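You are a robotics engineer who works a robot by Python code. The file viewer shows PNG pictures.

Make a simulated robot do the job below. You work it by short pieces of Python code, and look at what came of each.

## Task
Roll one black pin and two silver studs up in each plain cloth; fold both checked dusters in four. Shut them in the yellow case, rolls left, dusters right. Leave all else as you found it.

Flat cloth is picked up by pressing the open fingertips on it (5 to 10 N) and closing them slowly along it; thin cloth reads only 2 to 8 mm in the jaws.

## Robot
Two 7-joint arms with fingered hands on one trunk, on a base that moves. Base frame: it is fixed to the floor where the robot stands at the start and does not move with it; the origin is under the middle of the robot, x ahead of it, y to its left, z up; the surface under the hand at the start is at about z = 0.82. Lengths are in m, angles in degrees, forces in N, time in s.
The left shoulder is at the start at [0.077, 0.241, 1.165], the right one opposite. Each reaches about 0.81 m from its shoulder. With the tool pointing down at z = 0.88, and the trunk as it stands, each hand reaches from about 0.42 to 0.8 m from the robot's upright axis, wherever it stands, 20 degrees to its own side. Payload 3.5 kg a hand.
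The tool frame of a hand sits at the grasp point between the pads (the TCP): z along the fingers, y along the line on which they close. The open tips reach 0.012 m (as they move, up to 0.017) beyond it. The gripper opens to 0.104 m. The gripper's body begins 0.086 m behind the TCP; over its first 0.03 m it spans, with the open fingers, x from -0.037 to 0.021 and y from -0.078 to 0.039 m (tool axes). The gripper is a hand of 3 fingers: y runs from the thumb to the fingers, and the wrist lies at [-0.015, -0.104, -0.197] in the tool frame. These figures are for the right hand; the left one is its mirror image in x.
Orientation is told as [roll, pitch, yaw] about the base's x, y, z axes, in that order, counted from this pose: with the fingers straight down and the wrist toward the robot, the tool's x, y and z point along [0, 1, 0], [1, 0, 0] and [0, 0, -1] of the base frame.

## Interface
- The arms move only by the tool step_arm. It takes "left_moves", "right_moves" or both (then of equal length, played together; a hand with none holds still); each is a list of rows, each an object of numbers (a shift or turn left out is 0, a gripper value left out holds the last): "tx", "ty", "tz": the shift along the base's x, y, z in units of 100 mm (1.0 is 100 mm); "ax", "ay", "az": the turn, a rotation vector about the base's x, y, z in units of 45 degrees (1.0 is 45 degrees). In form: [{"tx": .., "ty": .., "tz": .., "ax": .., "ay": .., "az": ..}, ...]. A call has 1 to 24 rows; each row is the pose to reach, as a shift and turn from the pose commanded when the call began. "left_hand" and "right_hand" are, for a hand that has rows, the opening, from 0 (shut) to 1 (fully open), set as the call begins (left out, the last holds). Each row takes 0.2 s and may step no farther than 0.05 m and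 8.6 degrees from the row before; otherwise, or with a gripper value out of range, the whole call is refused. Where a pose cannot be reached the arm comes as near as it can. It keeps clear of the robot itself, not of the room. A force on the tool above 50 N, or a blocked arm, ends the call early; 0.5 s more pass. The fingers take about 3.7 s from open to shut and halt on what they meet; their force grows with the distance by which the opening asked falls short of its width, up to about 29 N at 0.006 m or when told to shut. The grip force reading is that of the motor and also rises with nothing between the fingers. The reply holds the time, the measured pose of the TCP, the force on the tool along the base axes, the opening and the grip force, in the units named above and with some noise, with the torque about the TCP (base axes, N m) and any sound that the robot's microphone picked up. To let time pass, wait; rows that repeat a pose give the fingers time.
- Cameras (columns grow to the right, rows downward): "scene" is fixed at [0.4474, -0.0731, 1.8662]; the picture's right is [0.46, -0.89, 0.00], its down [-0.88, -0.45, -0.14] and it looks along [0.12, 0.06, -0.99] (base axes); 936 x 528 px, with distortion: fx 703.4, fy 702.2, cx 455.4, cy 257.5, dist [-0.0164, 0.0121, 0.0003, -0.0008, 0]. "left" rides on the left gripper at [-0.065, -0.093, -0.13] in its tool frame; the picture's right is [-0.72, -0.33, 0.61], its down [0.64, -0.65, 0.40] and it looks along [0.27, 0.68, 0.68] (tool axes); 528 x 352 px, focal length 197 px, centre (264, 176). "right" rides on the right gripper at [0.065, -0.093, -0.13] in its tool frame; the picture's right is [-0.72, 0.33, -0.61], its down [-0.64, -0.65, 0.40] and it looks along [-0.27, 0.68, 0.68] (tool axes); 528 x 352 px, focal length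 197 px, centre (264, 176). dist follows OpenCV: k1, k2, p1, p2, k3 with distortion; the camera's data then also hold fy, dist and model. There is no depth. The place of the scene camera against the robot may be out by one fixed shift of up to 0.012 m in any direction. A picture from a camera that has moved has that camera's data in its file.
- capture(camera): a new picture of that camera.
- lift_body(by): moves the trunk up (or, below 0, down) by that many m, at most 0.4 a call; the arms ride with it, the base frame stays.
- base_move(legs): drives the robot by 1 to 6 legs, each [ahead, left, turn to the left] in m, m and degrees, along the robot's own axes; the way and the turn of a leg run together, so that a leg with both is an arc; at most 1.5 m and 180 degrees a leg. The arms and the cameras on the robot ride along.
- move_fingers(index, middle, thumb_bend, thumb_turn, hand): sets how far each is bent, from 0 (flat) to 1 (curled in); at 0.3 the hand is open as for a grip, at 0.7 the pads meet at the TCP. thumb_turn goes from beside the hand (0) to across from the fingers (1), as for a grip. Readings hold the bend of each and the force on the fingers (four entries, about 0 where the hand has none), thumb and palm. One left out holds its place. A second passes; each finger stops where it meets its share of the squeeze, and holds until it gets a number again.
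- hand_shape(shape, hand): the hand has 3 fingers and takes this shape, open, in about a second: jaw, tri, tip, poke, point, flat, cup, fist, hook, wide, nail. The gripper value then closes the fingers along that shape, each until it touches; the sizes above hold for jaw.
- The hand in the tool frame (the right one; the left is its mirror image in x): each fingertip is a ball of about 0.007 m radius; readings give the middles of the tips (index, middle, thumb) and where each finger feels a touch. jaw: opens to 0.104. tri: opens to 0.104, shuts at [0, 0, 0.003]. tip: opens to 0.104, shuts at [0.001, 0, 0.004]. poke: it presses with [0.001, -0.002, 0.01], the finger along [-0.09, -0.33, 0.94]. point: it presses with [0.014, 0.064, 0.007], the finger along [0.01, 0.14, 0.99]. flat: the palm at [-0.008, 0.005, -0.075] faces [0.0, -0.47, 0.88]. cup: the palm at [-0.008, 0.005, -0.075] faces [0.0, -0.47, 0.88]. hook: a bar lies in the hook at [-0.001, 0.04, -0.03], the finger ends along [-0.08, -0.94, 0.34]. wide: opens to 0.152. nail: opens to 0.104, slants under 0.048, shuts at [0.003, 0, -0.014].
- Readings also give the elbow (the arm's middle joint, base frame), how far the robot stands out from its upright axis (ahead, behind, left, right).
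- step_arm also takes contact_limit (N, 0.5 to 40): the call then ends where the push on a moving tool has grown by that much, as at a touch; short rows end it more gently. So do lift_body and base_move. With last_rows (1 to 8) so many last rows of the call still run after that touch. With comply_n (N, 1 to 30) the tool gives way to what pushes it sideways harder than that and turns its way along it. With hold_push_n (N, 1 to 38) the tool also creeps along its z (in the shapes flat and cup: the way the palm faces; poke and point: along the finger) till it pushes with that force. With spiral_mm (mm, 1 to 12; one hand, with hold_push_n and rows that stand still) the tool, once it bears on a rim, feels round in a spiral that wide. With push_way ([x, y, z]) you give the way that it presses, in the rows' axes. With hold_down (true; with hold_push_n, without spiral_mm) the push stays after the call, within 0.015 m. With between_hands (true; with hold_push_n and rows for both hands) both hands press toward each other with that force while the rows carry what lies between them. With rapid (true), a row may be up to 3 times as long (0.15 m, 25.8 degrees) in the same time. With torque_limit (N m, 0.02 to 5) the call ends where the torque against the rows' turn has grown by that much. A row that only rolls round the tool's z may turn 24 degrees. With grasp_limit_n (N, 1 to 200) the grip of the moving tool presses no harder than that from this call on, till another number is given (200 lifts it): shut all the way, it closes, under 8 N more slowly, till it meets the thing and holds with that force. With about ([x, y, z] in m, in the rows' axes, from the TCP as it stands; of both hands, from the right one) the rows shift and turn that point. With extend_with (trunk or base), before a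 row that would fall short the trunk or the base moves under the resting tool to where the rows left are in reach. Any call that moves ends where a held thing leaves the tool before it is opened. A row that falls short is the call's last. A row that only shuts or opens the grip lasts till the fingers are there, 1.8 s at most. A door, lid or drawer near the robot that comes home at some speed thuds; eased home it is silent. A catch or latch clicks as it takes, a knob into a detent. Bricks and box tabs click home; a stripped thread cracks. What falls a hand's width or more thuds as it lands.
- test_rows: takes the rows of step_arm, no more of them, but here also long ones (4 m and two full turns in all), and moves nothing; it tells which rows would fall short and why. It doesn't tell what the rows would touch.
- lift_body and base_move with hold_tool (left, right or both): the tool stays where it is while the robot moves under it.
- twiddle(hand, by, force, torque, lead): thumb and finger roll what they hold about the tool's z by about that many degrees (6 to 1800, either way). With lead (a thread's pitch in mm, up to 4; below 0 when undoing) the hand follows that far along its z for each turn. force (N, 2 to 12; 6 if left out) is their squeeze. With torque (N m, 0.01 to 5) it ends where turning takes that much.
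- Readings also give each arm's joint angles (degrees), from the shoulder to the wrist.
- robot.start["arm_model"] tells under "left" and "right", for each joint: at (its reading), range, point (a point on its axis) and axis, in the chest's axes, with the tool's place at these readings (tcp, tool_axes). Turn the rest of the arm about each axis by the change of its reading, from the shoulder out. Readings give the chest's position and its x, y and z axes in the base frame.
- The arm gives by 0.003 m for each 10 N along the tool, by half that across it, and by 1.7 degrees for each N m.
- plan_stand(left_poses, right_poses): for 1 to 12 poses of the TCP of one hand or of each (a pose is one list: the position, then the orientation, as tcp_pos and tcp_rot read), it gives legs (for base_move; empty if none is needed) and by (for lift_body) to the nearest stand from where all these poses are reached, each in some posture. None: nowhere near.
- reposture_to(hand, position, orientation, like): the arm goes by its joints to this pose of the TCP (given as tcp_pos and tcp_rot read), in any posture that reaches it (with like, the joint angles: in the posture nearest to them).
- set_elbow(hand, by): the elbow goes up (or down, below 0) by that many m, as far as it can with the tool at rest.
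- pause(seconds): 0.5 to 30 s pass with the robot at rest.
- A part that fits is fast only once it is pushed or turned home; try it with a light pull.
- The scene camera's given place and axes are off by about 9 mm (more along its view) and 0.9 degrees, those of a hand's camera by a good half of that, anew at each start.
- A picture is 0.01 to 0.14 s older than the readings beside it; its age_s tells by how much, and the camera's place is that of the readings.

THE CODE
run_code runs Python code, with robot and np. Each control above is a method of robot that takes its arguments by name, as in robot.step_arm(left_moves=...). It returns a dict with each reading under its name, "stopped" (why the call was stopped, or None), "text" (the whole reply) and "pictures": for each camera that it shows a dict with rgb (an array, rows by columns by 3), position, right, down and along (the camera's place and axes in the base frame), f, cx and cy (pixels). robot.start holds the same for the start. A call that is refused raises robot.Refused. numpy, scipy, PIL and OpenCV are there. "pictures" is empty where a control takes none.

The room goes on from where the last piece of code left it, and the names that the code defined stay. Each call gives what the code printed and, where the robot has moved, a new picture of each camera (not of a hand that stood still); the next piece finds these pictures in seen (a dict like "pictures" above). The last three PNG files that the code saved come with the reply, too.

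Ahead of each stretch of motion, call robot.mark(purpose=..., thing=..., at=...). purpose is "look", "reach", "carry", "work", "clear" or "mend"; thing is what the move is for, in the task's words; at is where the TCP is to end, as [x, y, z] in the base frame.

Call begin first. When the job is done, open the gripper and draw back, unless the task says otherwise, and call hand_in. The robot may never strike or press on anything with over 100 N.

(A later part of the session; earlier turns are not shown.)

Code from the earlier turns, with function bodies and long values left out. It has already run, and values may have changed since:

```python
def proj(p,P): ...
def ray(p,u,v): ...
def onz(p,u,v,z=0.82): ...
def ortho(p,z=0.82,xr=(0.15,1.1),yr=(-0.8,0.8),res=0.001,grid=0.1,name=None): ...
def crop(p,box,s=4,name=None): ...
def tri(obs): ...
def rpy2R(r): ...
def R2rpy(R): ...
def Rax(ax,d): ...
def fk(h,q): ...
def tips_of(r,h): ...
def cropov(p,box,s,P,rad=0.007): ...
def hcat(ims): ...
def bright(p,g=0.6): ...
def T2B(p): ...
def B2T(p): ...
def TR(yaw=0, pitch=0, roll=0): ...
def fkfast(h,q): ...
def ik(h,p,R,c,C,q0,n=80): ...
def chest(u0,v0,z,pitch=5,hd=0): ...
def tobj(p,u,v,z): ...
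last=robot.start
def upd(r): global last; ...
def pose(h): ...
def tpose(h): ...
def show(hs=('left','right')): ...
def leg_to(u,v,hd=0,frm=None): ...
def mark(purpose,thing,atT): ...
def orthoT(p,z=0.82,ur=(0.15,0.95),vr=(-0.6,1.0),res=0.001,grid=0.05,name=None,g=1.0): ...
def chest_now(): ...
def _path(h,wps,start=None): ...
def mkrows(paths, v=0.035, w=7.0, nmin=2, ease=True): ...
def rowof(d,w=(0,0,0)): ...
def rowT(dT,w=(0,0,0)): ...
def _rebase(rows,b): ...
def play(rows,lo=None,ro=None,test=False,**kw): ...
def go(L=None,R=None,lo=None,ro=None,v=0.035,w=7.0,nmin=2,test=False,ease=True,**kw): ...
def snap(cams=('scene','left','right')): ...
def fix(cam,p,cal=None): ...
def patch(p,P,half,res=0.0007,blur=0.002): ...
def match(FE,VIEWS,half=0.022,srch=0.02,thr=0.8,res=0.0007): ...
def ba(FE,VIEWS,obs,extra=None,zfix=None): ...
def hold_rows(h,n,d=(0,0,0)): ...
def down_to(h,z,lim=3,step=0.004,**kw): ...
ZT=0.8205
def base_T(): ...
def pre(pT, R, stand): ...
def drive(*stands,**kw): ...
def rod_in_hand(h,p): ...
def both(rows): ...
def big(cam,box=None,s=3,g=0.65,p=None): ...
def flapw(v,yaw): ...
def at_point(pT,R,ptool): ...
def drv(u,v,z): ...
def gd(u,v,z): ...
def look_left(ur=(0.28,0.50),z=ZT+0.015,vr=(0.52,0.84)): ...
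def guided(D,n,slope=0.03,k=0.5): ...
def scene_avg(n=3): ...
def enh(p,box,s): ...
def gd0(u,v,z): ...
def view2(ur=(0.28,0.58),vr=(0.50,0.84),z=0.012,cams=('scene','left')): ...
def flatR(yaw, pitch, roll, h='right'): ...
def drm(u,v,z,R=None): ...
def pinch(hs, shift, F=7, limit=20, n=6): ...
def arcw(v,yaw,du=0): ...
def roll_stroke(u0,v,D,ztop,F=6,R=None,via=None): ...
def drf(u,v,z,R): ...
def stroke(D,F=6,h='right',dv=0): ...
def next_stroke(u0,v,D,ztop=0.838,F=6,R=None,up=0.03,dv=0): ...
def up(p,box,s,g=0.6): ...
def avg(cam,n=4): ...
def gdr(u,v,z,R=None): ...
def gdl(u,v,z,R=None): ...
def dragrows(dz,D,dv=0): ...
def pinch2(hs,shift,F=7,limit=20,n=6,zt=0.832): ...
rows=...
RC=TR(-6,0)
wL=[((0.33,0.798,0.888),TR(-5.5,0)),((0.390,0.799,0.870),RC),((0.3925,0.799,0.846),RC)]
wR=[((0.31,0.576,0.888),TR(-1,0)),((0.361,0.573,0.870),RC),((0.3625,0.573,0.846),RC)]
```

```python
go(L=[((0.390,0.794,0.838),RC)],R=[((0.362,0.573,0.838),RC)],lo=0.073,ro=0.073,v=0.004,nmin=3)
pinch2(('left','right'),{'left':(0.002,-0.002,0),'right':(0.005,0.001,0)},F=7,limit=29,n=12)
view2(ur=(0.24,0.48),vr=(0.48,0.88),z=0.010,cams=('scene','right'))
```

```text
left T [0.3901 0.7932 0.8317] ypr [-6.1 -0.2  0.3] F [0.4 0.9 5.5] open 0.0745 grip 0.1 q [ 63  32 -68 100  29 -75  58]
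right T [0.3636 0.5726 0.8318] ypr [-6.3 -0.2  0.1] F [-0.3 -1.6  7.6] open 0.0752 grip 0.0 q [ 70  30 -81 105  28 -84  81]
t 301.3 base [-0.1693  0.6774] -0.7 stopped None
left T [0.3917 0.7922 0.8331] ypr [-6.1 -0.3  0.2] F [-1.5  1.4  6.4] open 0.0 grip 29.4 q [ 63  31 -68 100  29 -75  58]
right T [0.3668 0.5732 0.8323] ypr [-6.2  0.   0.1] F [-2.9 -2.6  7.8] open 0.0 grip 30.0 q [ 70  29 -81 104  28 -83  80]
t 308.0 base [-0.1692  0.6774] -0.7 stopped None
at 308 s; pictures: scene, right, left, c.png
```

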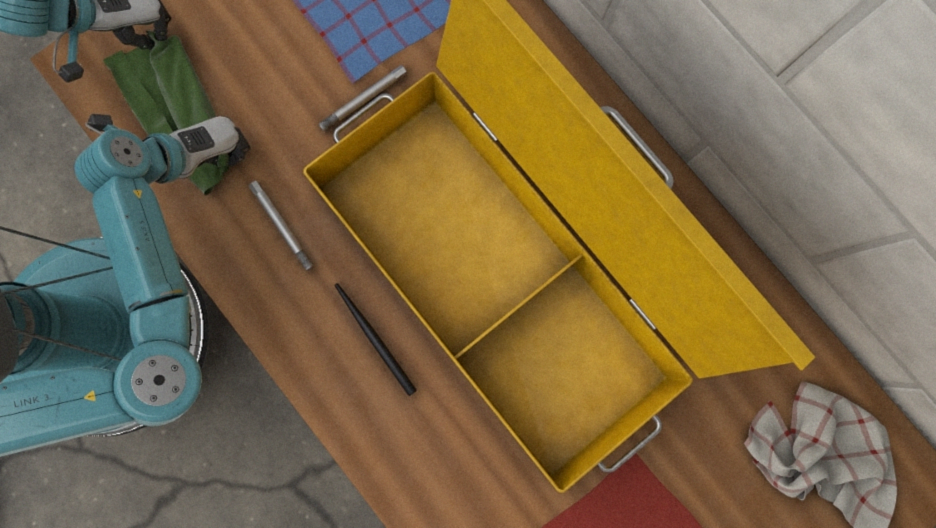

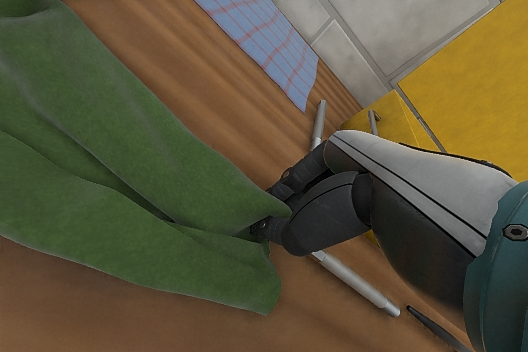

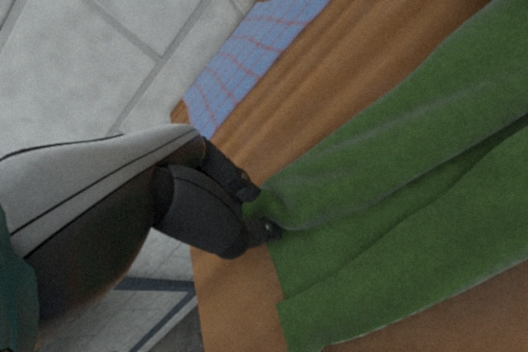

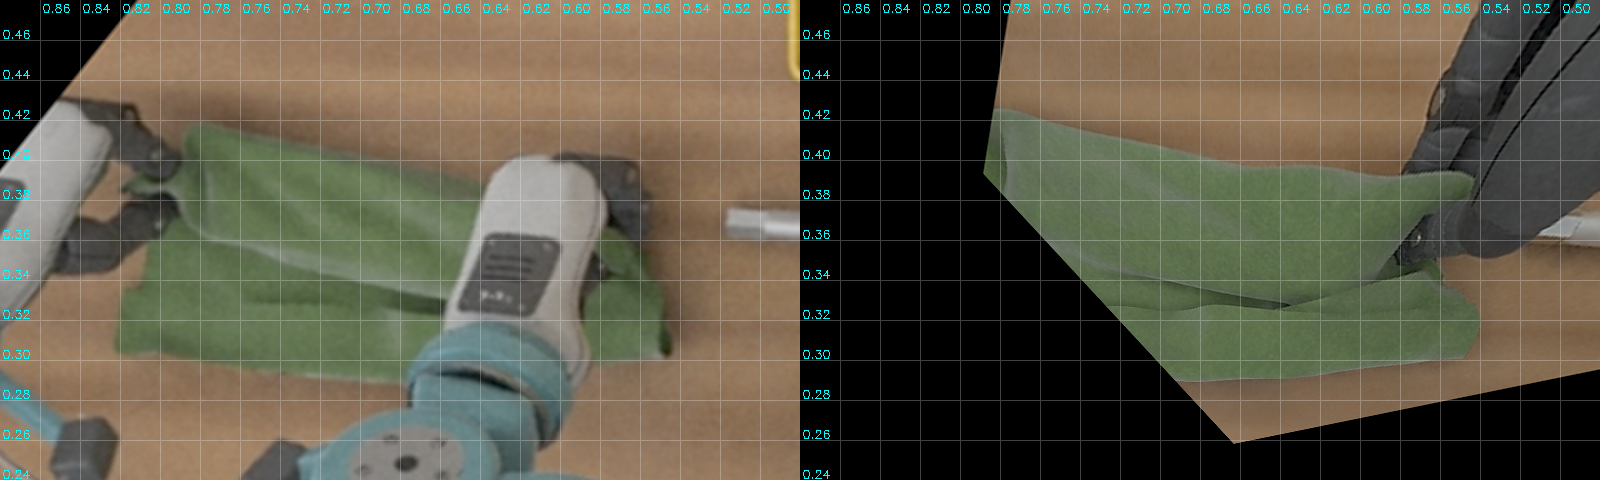

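```python
mark('carry','green cloth roll',(0.37,0.577,0.88))
pL,_=tpose('left'); pR,_=tpose('right')
go(L=[(pL+(0,-0.002,0.012),None),(pL+(0,-0.005,0.045),None)],R=[(pR+(0,0.002,0.012),None),(pR+(0,0.005,0.045),None)],v=0.006)
show()
pl=avg('left',2); pr=avg('right',2)
hcat([up(pl,(150,0,528,352),2.2),up(pr,(0,0,378,352),2.2)]).save('a.png')
```

```text
left T [0.3922 0.7871 0.875 ] ypr [-6.2 -0.2  0.3] F [-0.6 -0.4 -1.3] open 0.0 grip 28.6 q [ 66  31 -66 103  33 -81  57]
right T [0.367  0.5789 0.8741] ypr [-6.1  0.   0.1] F [ 0.3  0.1 -1.1] open 0.0 grip 29.2 q [ 74  29 -77 107  32 -89  79]
t 310.7 base [-0.1692  0.6774] -0.7 stopped None
at 311 s; pictures: scene, right, left, a.png
```

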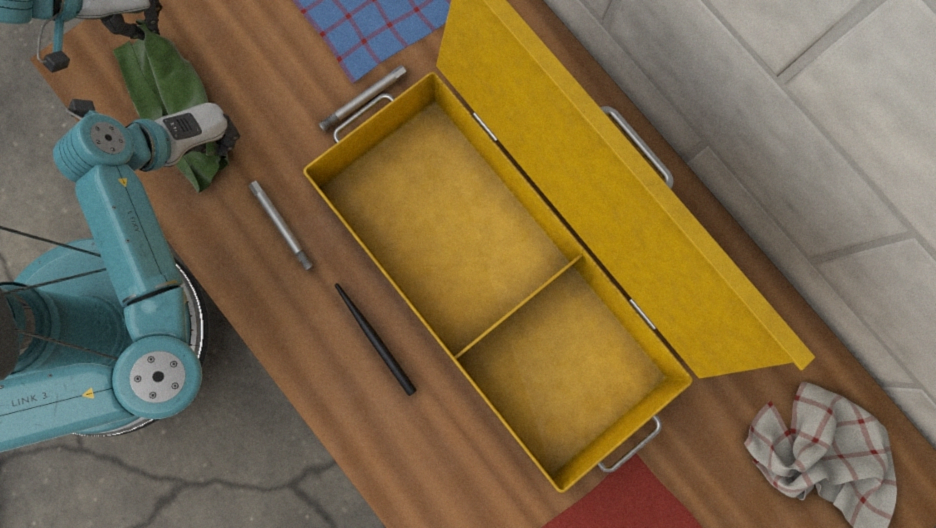

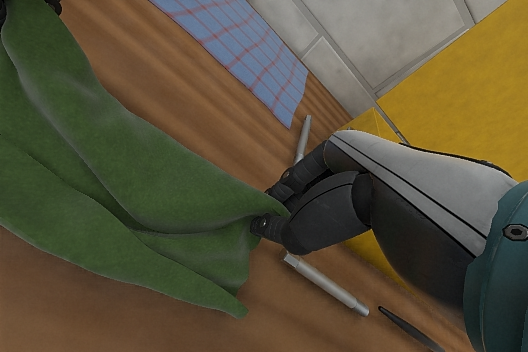

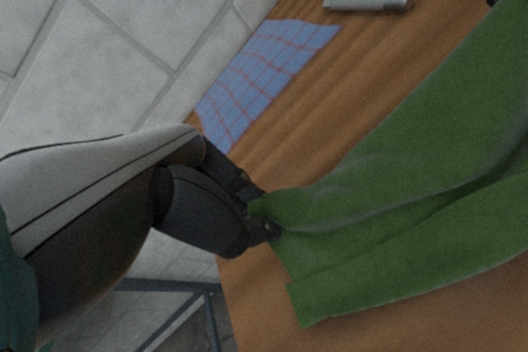

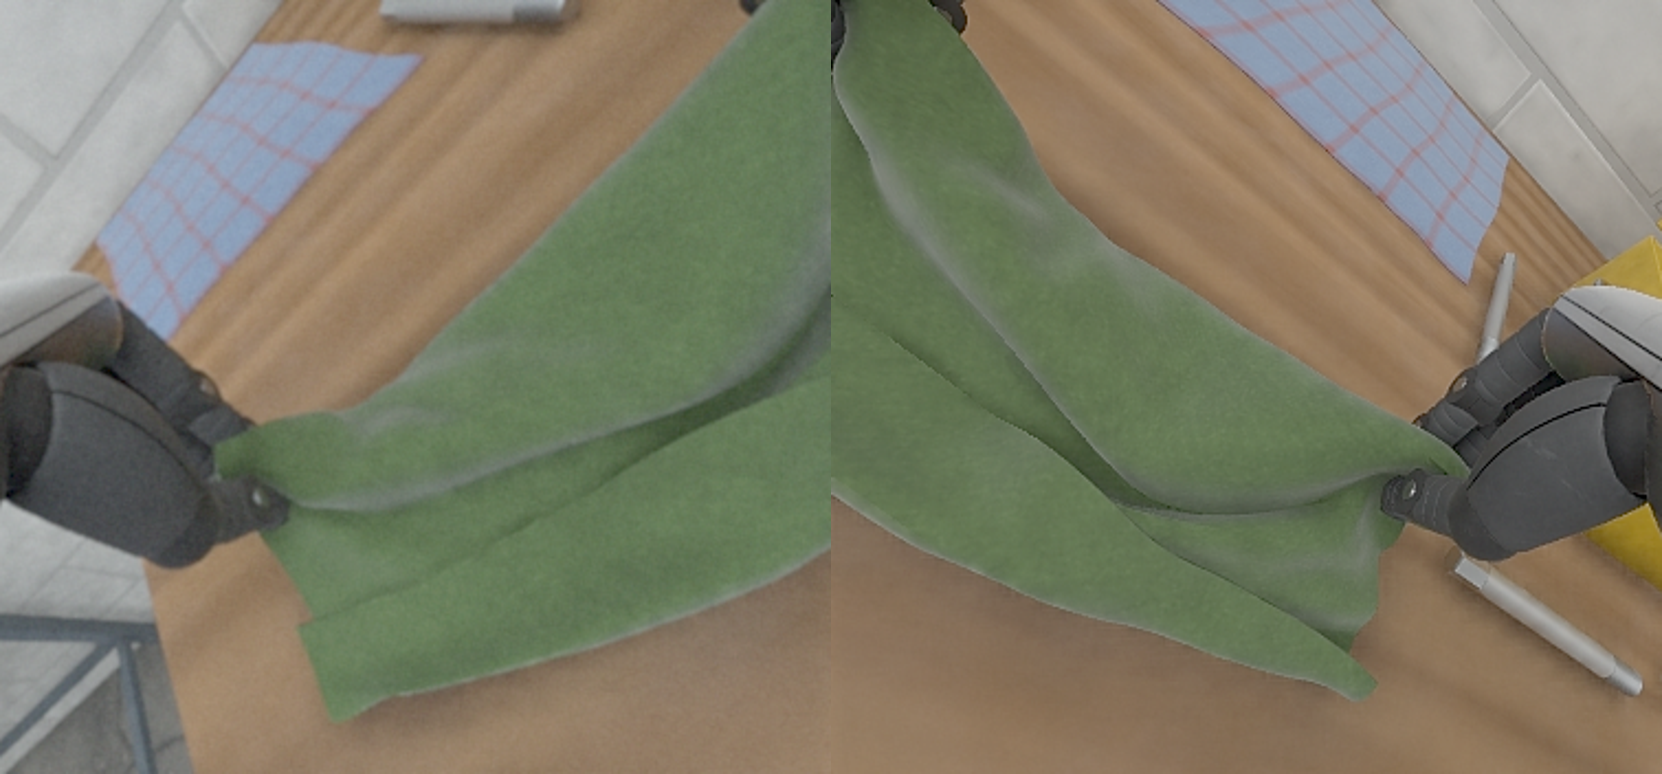

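```python
pL,_=tpose('left'); pR,_=tpose('right')
go(L=[(pL+(0,0.001,0.018),None)],R=[(pR+(0,-0.001,0.026),None)],v=0.006)
show()
pl=avg('left',2); pr=avg('right',2)
hcat([up(pl,(150,0,528,352),2.2),up(pr,(0,0,378,352),2.2)]).save('a.png')
up(avg('scene',2),(60,0,330,230),4).save('b.png')
```

```text
left T [0.3923 0.7875 0.8924] ypr [-6.1 -0.2  0.3] F [-0.8 -1.6 -2.6] open 0.0 grip 29.1 q [ 68  31 -65 104  34 -83  57]
right T [0.3668 0.5781 0.8991] ypr [-6.1  0.1  0.1] F [ 0.1  1.9 -3.3] open 0.0 grip 28.8 q [ 76  29 -75 108  35 -92  78]
t 312.2 base [-0.1692  0.6774] -0.7 stopped None
at 312 s; pictures: scene, right, left, a.png, b.png
```

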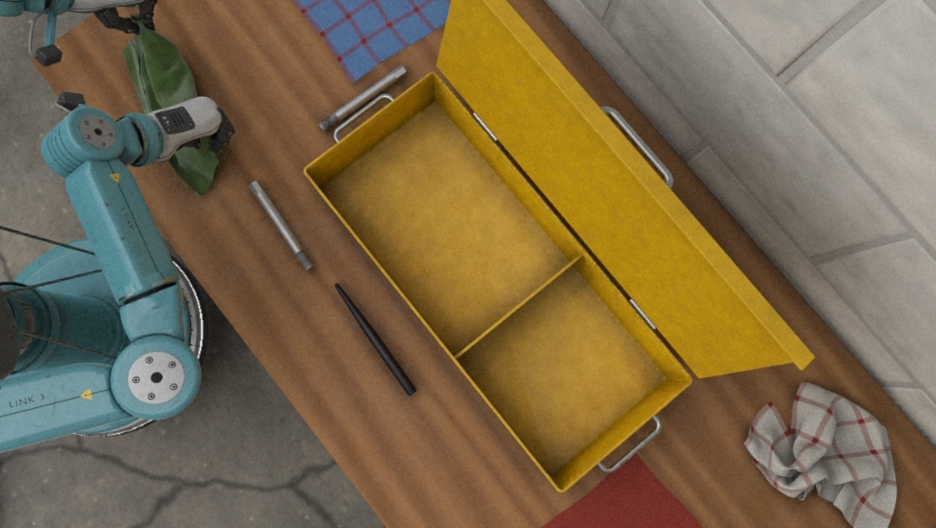

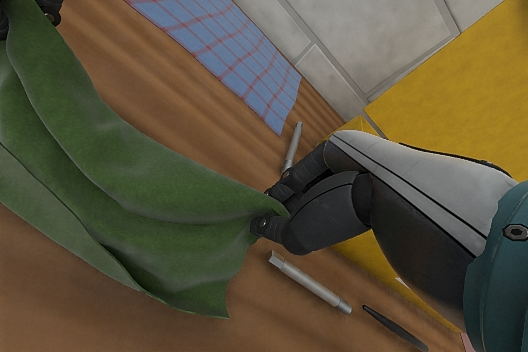

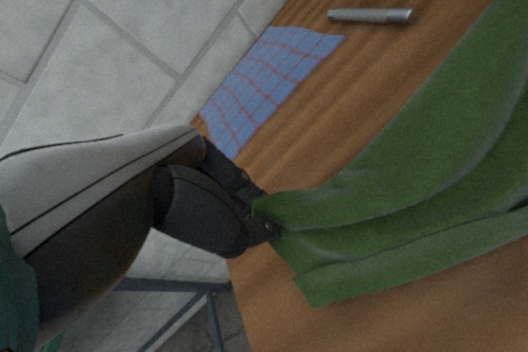

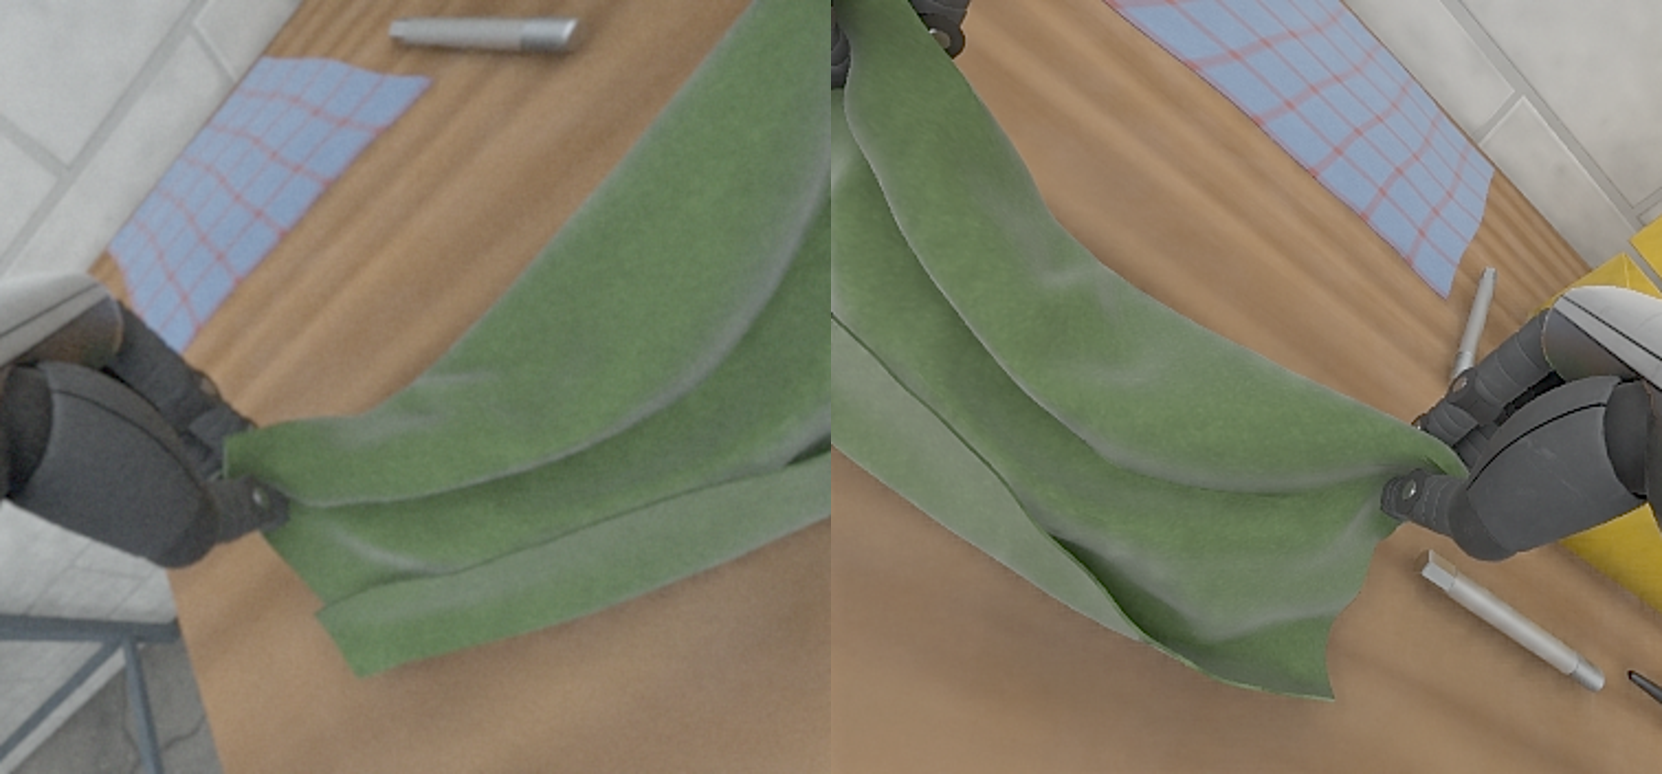

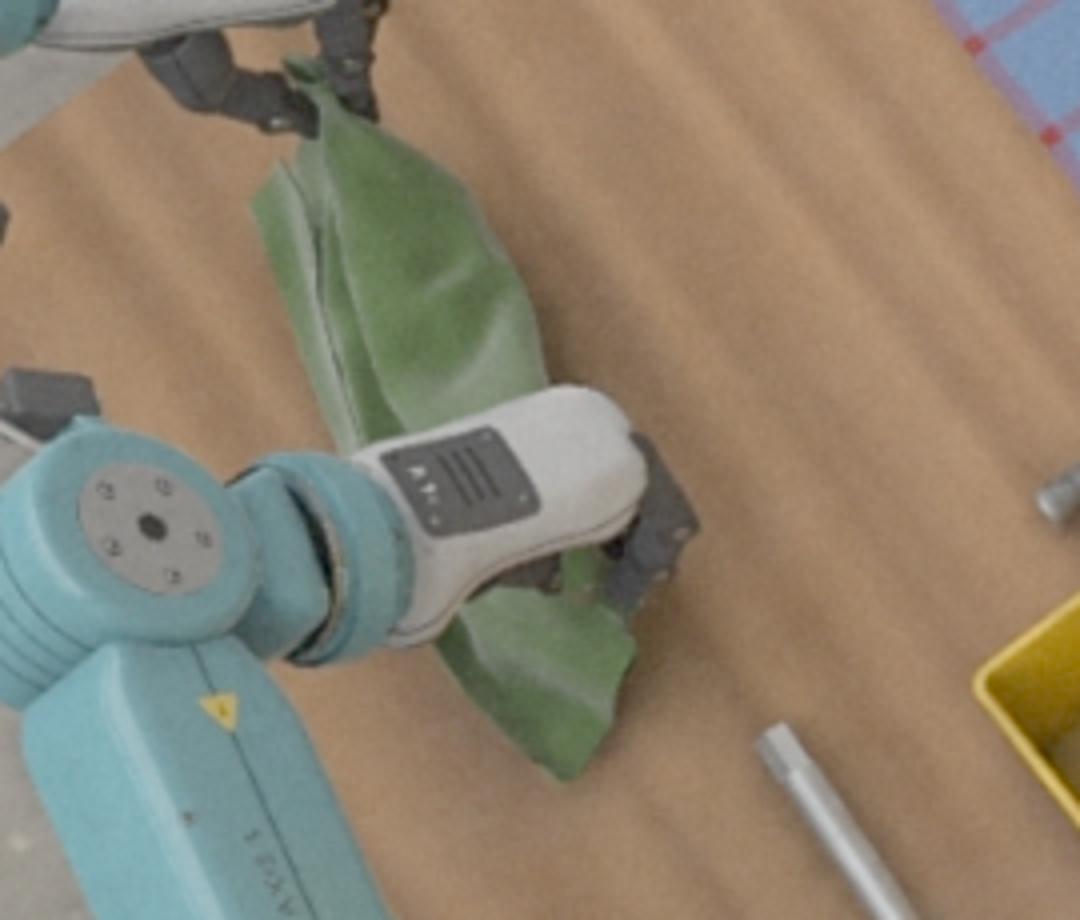

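```python
go(L=[((0.42,0.789,0.935),None),((0.485,0.790,0.962),TR(-3,0))],R=[((0.405,0.576,0.942),None),((0.480,0.574,0.970),TR(-3,0))],v=0.014)
show()
pl=avg('left',2); pr=avg('right',2)
hcat([up(pl,(150,0,528,352),2.2),up(pr,(0,0,378,352),2.2)]).save('a.png')
up(avg('scene',2),(100,0,370,230),4).save('b.png')
```

```text
left T [0.4847 0.7901 0.9625] ypr [-3.4  0.1 -0.5] F [-0.2  0.   1.1] open 0.0 grip 29.3 q [ 81  21 -61  79  42 -81  45]
right T [0.4805 0.5738 0.9708] ypr [-3.2  0.1 -0.2] F [-0.4  0.2 -0.2] open 0.0 grip 28.7 q [ 87  20 -70  79  44 -82  56]
t 315.1 base [-0.1692  0.6774] -0.7 stopped None
at 316 s; pictures: scene, right, left, a.png, b.png
```

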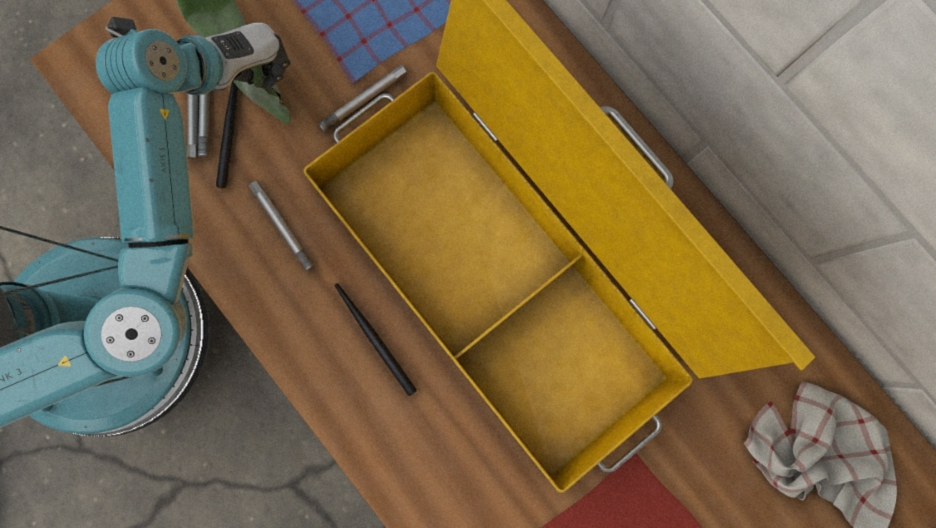

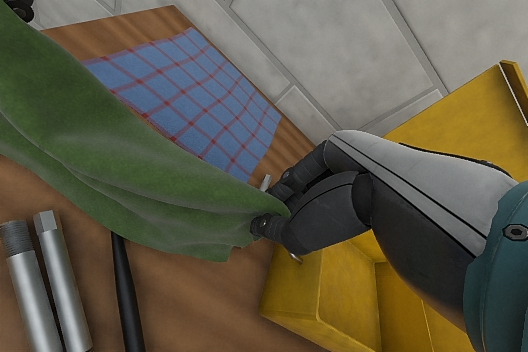

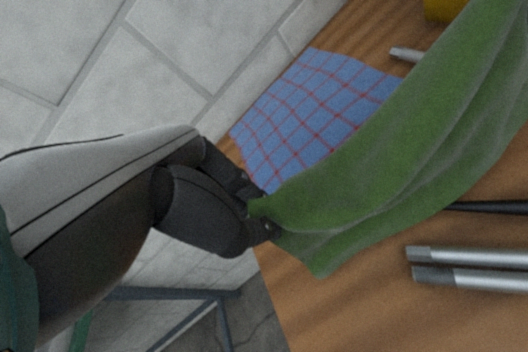

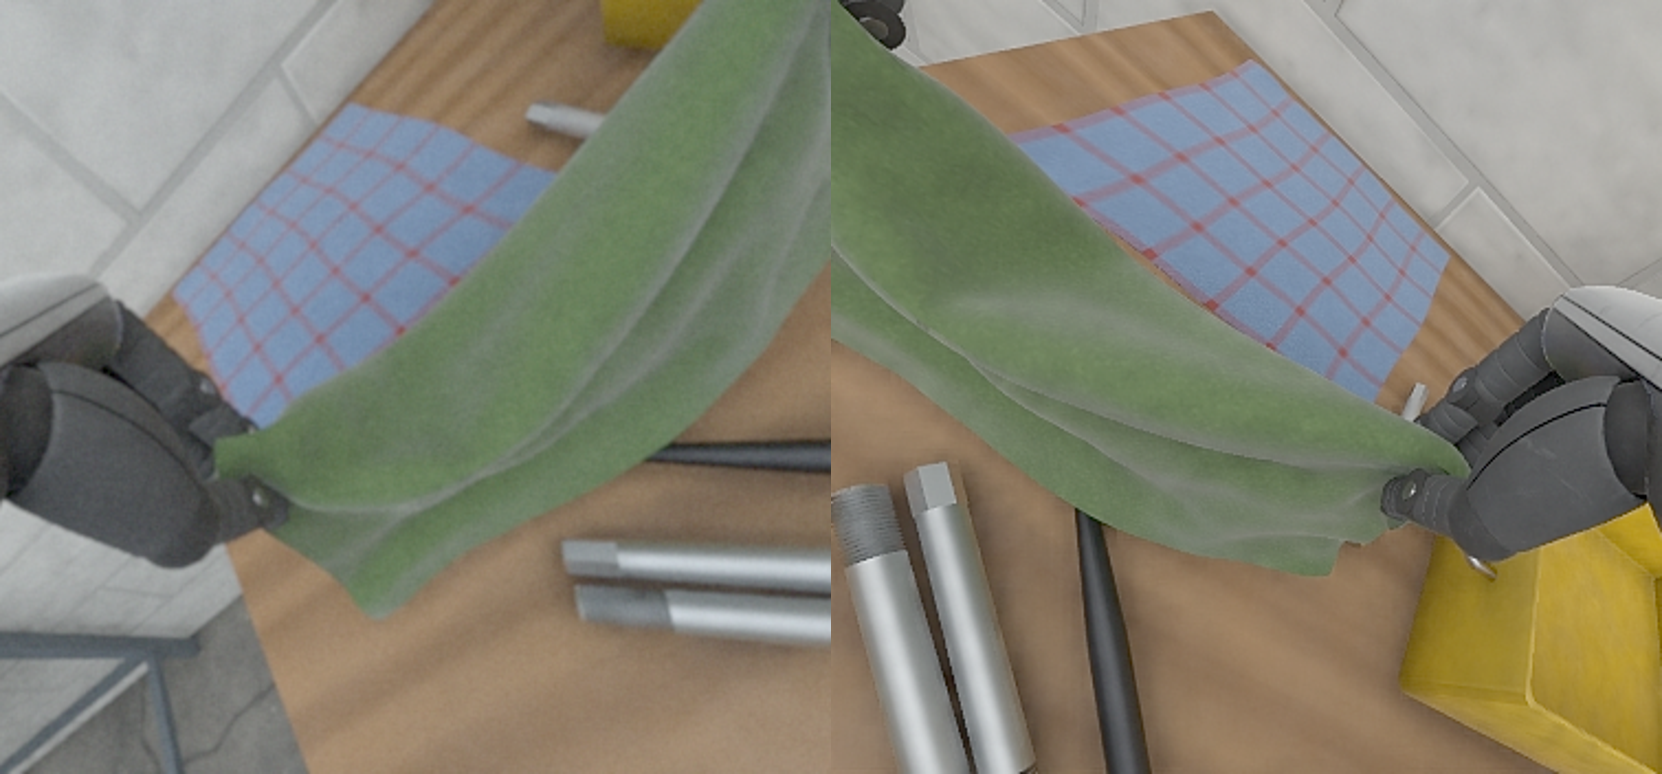

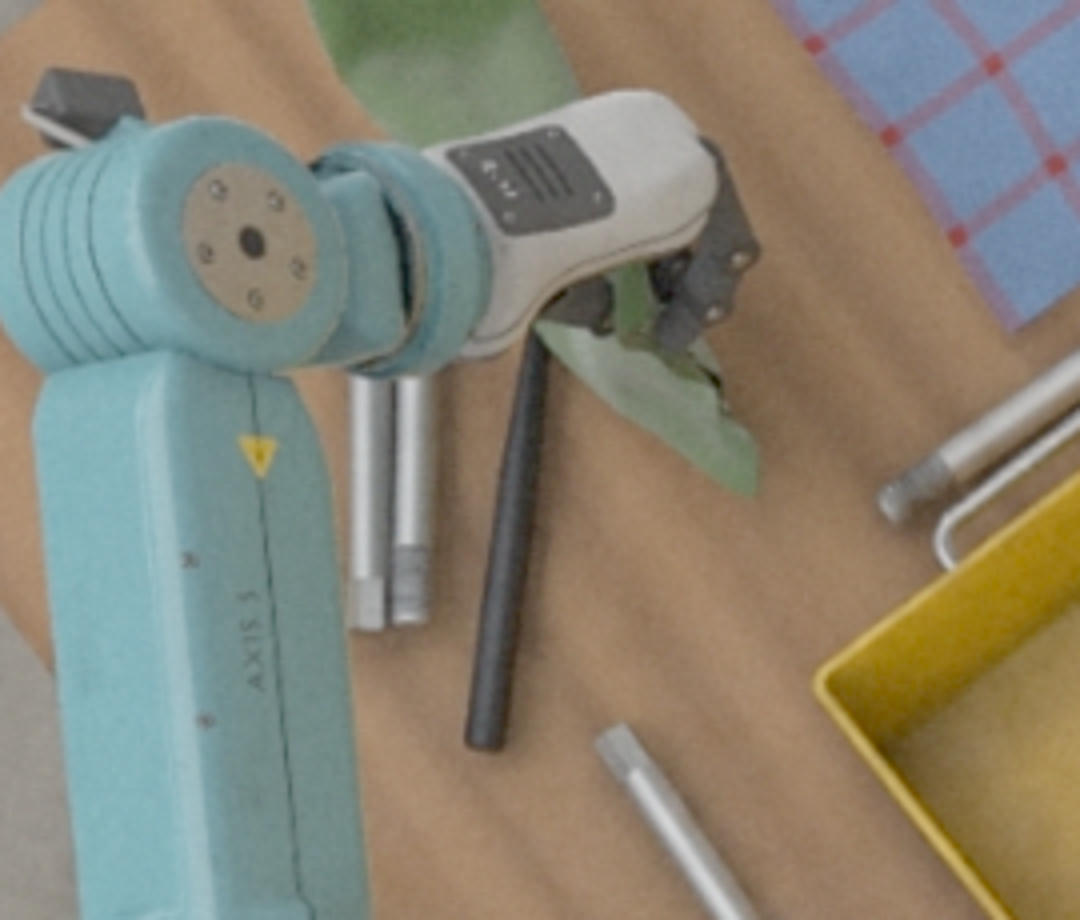

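```python
print([l for l in last['text'].split('\n') if 'sound' in l.lower() or 'heard' in l.lower()], [k for k in last if not k.startswith(('left','right'))])
ps=avg('scene',2); pl=avg('left',2); pr=avg('right',2)
hcat([orthoT(fix('scene',ps),z=ZT+0.007,ur=(0.18,0.62),vr=(0.40,0.92),res=0.001,grid=0.05,g=0.6),orthoT(fix('left',pl),z=ZT+0.007,ur=(0.18,0.62),vr=(0.40,0.92),res=0.001,grid=0.05,g=0.6),orthoT(fix('right',pr),z=ZT+0.007,ur=(0.18,0.62),vr=(0.40,0.92),res=0.001,grid=0.05,g=0.6)]).save('a.png')
print(last.get('sound'), last.get('sounds'))
```

```text
[] ['stopped', 'text', 'clock', 'trunk travel left (down, up)', 'robot x, y, heading', 'stands out', 'chest position', 'chest axes', 'pictures']
None None
at 316 s; pictures: a.png
```

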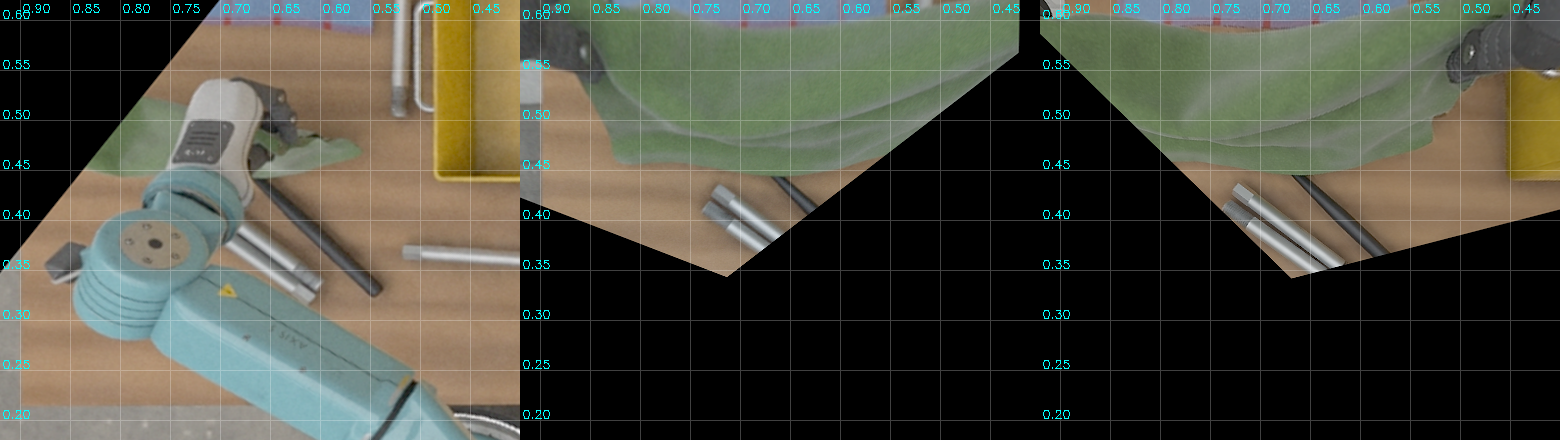

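```python
prf=fix('right',pr); plf=fix('left',pl); psf=fix('scene',ps)
print(tri([(prf,227,261),(psf,289,123)]))
up(pr,(150,130,330,300),6).save('a.png'); up(ps,(220,50,320,140),9).save('b.png'); up(pl,(230,150,400,300),6).save('c.png')
```

```text
(array([0.6471, 0.3084, 0.863 ]), [array([ 0.1, -0.3]), array([-0.1,  0.2])])
at 316 s; pictures: a.png, b.png, c.png
```

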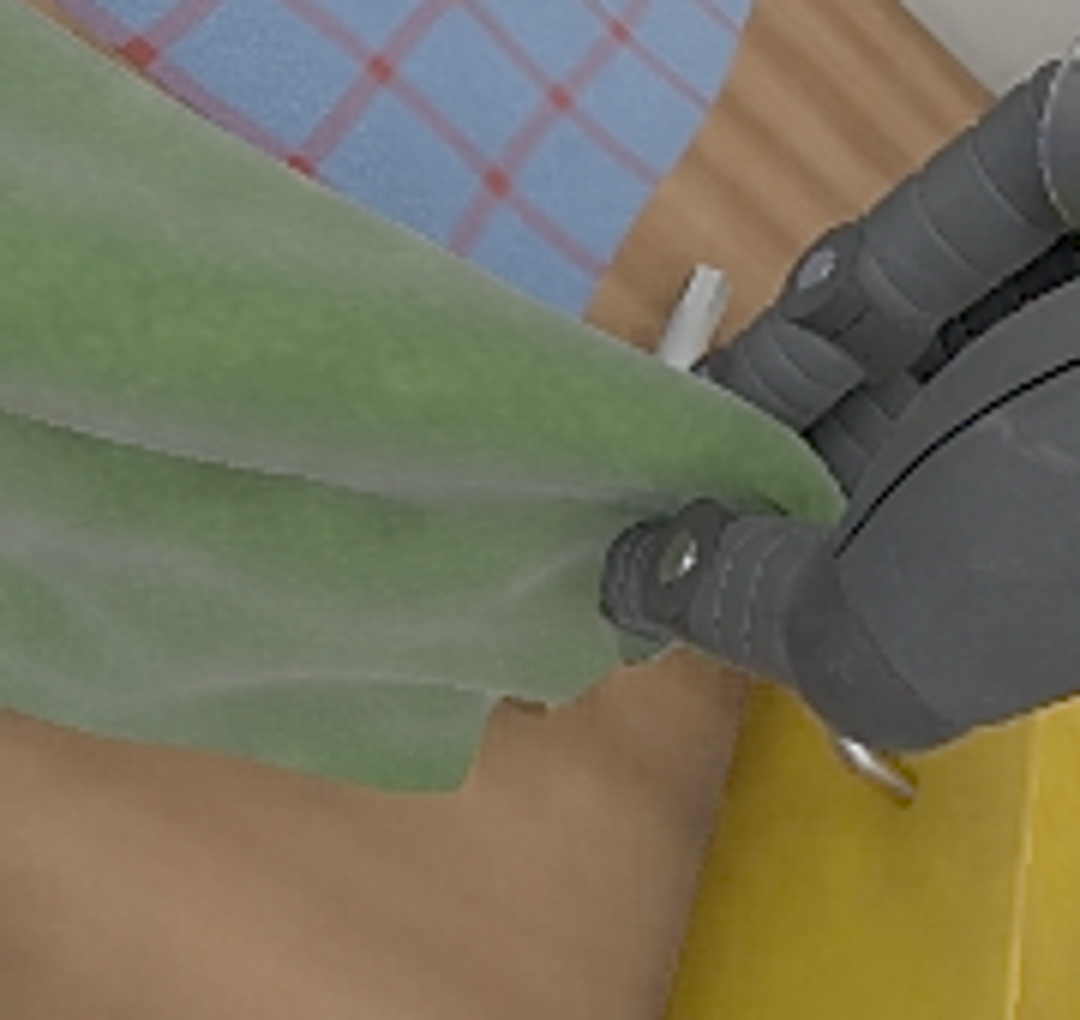

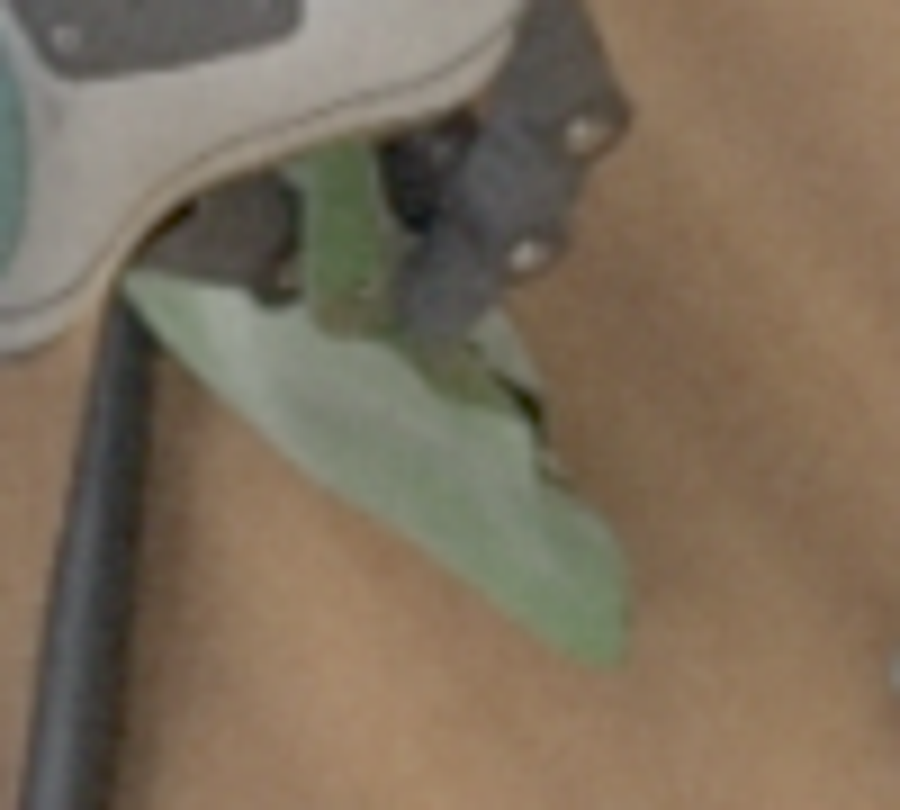

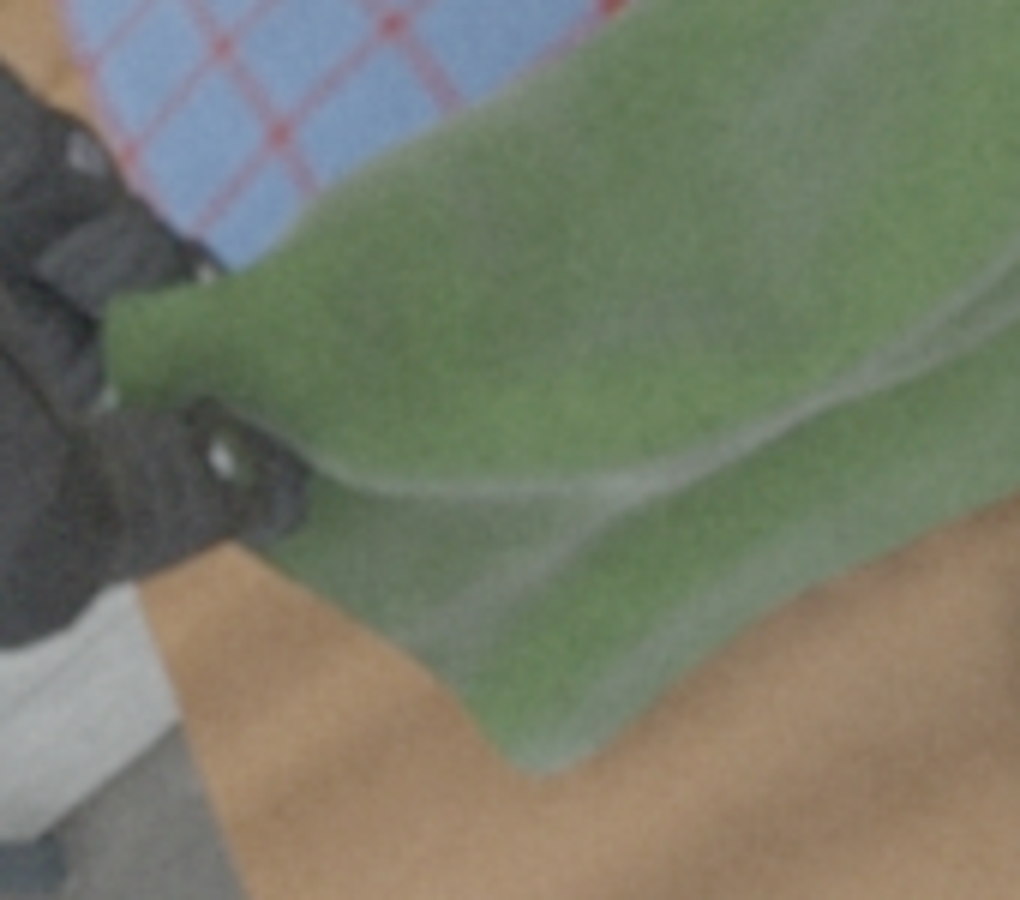

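```python
mark('mend','green cloth',(0.55,0.574,0.85))
R0_=TR(-3,0)
go(L=[((0.492,0.795,0.925),R0_),((0.525,0.80,0.880),R0_),((0.548,0.803,0.846),R0_)],R=[((0.490,0.576,0.928),R0_),((0.525,0.574,0.882),R0_),((0.548,0.574,0.848),R0_)],v=0.014)
play(both([rowT((0,0,0))]*3+[rowT((0,0,d)) for d in (0.004,0.012,0.025,0.04,0.052,0.058)]),lo=0.04,ro=0.04)
show()
```

```text
left T [0.5477 0.8033 0.904 ] ypr [-2.9  0.1  0.2] F [ 0.4 -0.5  1.1] open 0.0395 grip 0.0 q [ 81  12 -63  51  42 -64  34]
right T [0.5482 0.5734 0.9061] ypr [-2.7 -0.1  0.2] F [ 0.1  0.2 -0.1] open 0.041 grip 0.0 q [ 85   8 -72  48  44 -64  45]
t 322.0 base [-0.1692  0.6774] -0.7 stopped None
at 322 s; pictures: scene, right, left
```

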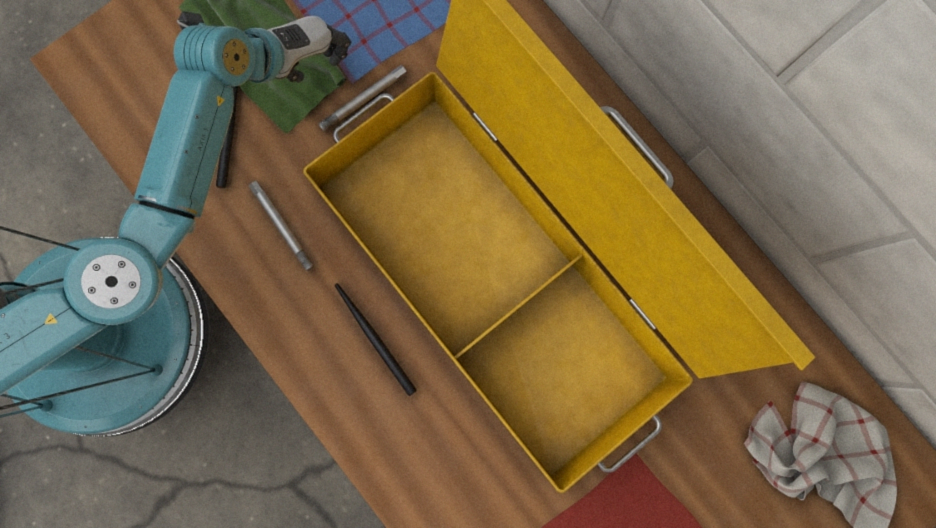

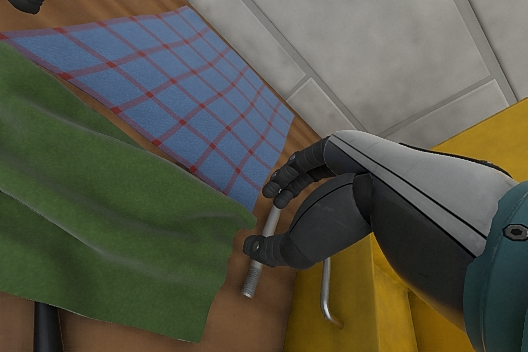

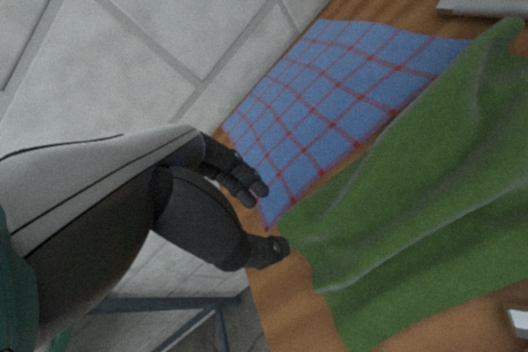

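```python
mark('reach','black pin',(0.384,0.605,0.8325))
wR=[((0.45,0.59,0.91),TR(-22)),((0.384,0.605,0.875),TR(-43.6))]
wL=[((0.46,0.835,0.92),TR(-20)),((0.385,0.83,0.90),TR(-38))]
t=go(L=wL,R=wR,test=True)
if 'every row is in reach' in t:
    go(L=wL,R=wR,lo=0.045,ro=0.021,v=0.03,grasp_limit_n=20); show()
    ps=avg('scene',2); pl=avg('left',2); pr=avg('right',2)
    hcat([orthoT(fix(c,p),z=ZT+0.0075,ur=(0.28,0.50),vr=(0.52,0.78),res=0.0005,grid=0.02,g=0.6) for c,p in (('scene',ps),('left',pl),('right',pr))]).save('a.png')
```

```text
8 rows: every row is in reach
left fingertips at the last pose, as now bent (base frame): [[0.694, 0.578, 0.896], [0.709, 0.586, 0.896], [0.673, 0.63, 0.897]]
right fingertips at the last pose, as now bent (base frame): [[0.611, 0.377, 0.871], [0.595, 0.371, 0.871], [0.584, 0.426, 0.872]]
left T [0.385  0.8297 0.9002] ypr [-37.9  -0.2  -0. ] F [-0.6 -0.1  1.3] open 0.0432 grip 0.0 q [ 67  43 -60 102  60 -65  14]
right T [0.3837 0.6059 0.8746] ypr [-43.5  -0.1   0.3] F [ 0.2  0.2 -0.1] open 0.0197 grip 0.1 q [  77   10  -79   86   33 -109  109]
t 324.1 base [-0.1692  0.6774] -0.7 stopped None
at 324 s; pictures: scene, right, left, a.png
```

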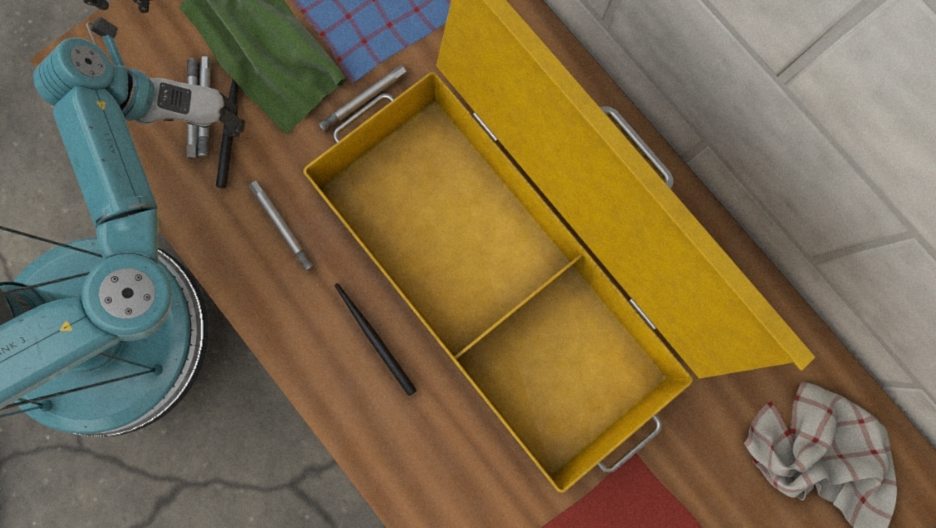

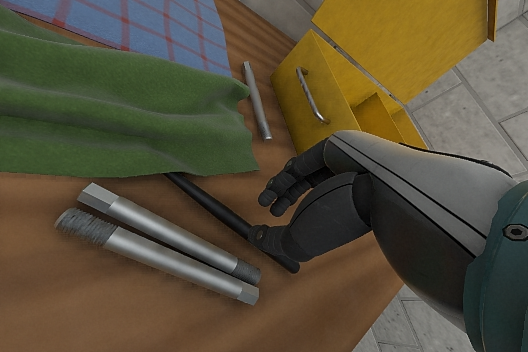

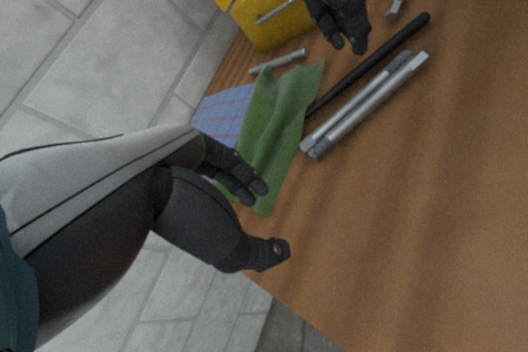

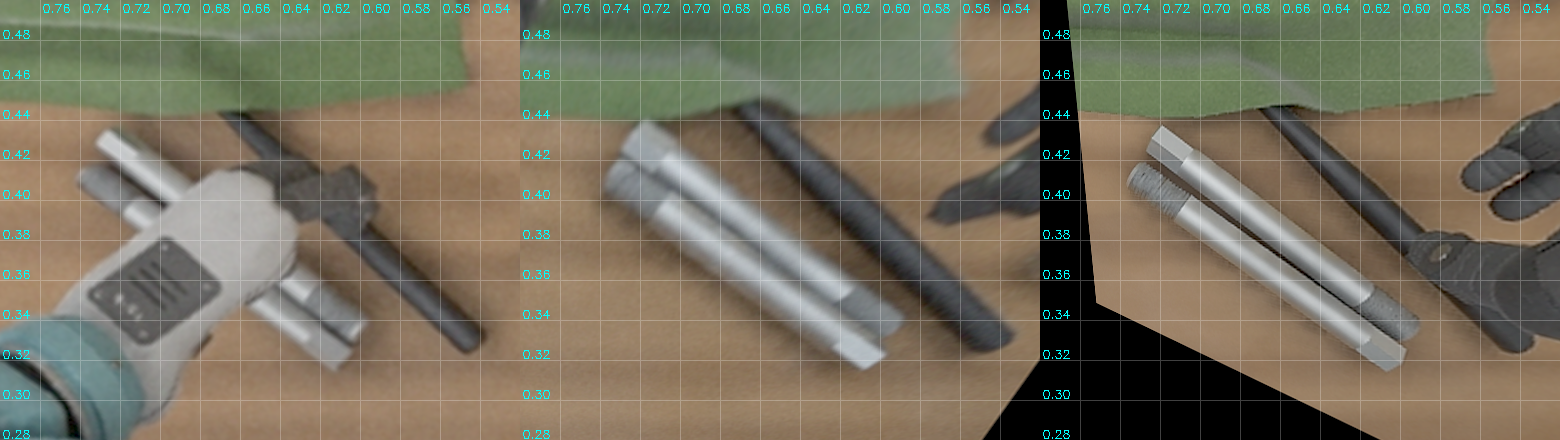

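```python
Rp=TR(-43)
go(R=[((0.385,0.601,0.850),Rp),((0.385,0.601,0.8328),Rp)],v=0.01)
play(hold_rows('right',4),ro=0,grasp_limit_n=20); show(['right'])
mark('carry','black pin',(0.33,0.45,0.88))
go(R=[((0.378,0.594,0.848),Rp),((0.358,0.572,0.868),TR(-41)),((0.325,0.45,0.885),TR(-10))],v=0.02)
show(['right'])
mark('reach','two silver studs',(0.374,0.663,0.825))
upd(robot.hand_shape(shape='nail',hand='left'))
print(last['left_fingertips'],last['left_opening'],last['left_bend'])
Rs=TR(-36.4)
go(L=[((0.378,0.70,0.885),Rs),((0.374,0.663,0.862),Rs)],lo=0.044,v=0.018)
show(['left']); print(last['left_fingertips'],last['left_opening'],last['left_bend'])
pl=avg('left',2); pr=avg('right',2)
up(pl,(130,90,400,330),4).save('a.png')
```

```text
right T [0.3852 0.6005 0.8323] ypr [-43.4  -0.1  -0.2] F [0.1 0.2 0. ] open 0.0106 grip 20.0 q [  73   10  -81   83   30 -104  109]
t 327.2 base [-0.1692  0.6774] -0.7 stopped None
right T [0.3248 0.4506 0.8858] ypr [-9.8  0.2 -0. ] F [ 0.2  0.8 -2.4] open 0.0105 grip 19.7 q [ 75  55 -79 124  37 -83  80]
t 329.9 base [-0.1692  0.6774] -0.7 stopped None
[[0.0003, 0.058, 0.002], [0.0094, -0.0052, -0.0427], [0.0, -0.0587, 0.0011]] 0.0916 [0.31, 0.9, 0.35, 0.98]
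left T [0.3738 0.6628 0.8619] ypr [-36.8  -0.1   0. ] F [ 0.1 -0.6  0.7] open 0.0442 grip 0.0 q [ 68  17 -68  93  41 -69  32]
t 334.0 base [-0.1692  0.6774] -0.7 stopped None
[[-0.0007, 0.0292, -0.0143], [0.0085, -0.0038, -0.047], [-0.0011, -0.0299, -0.0155]] 0.0442 [0.62, 0.93, 0.4, 1.0]
at 334 s; pictures: scene, right, left, a.png
```

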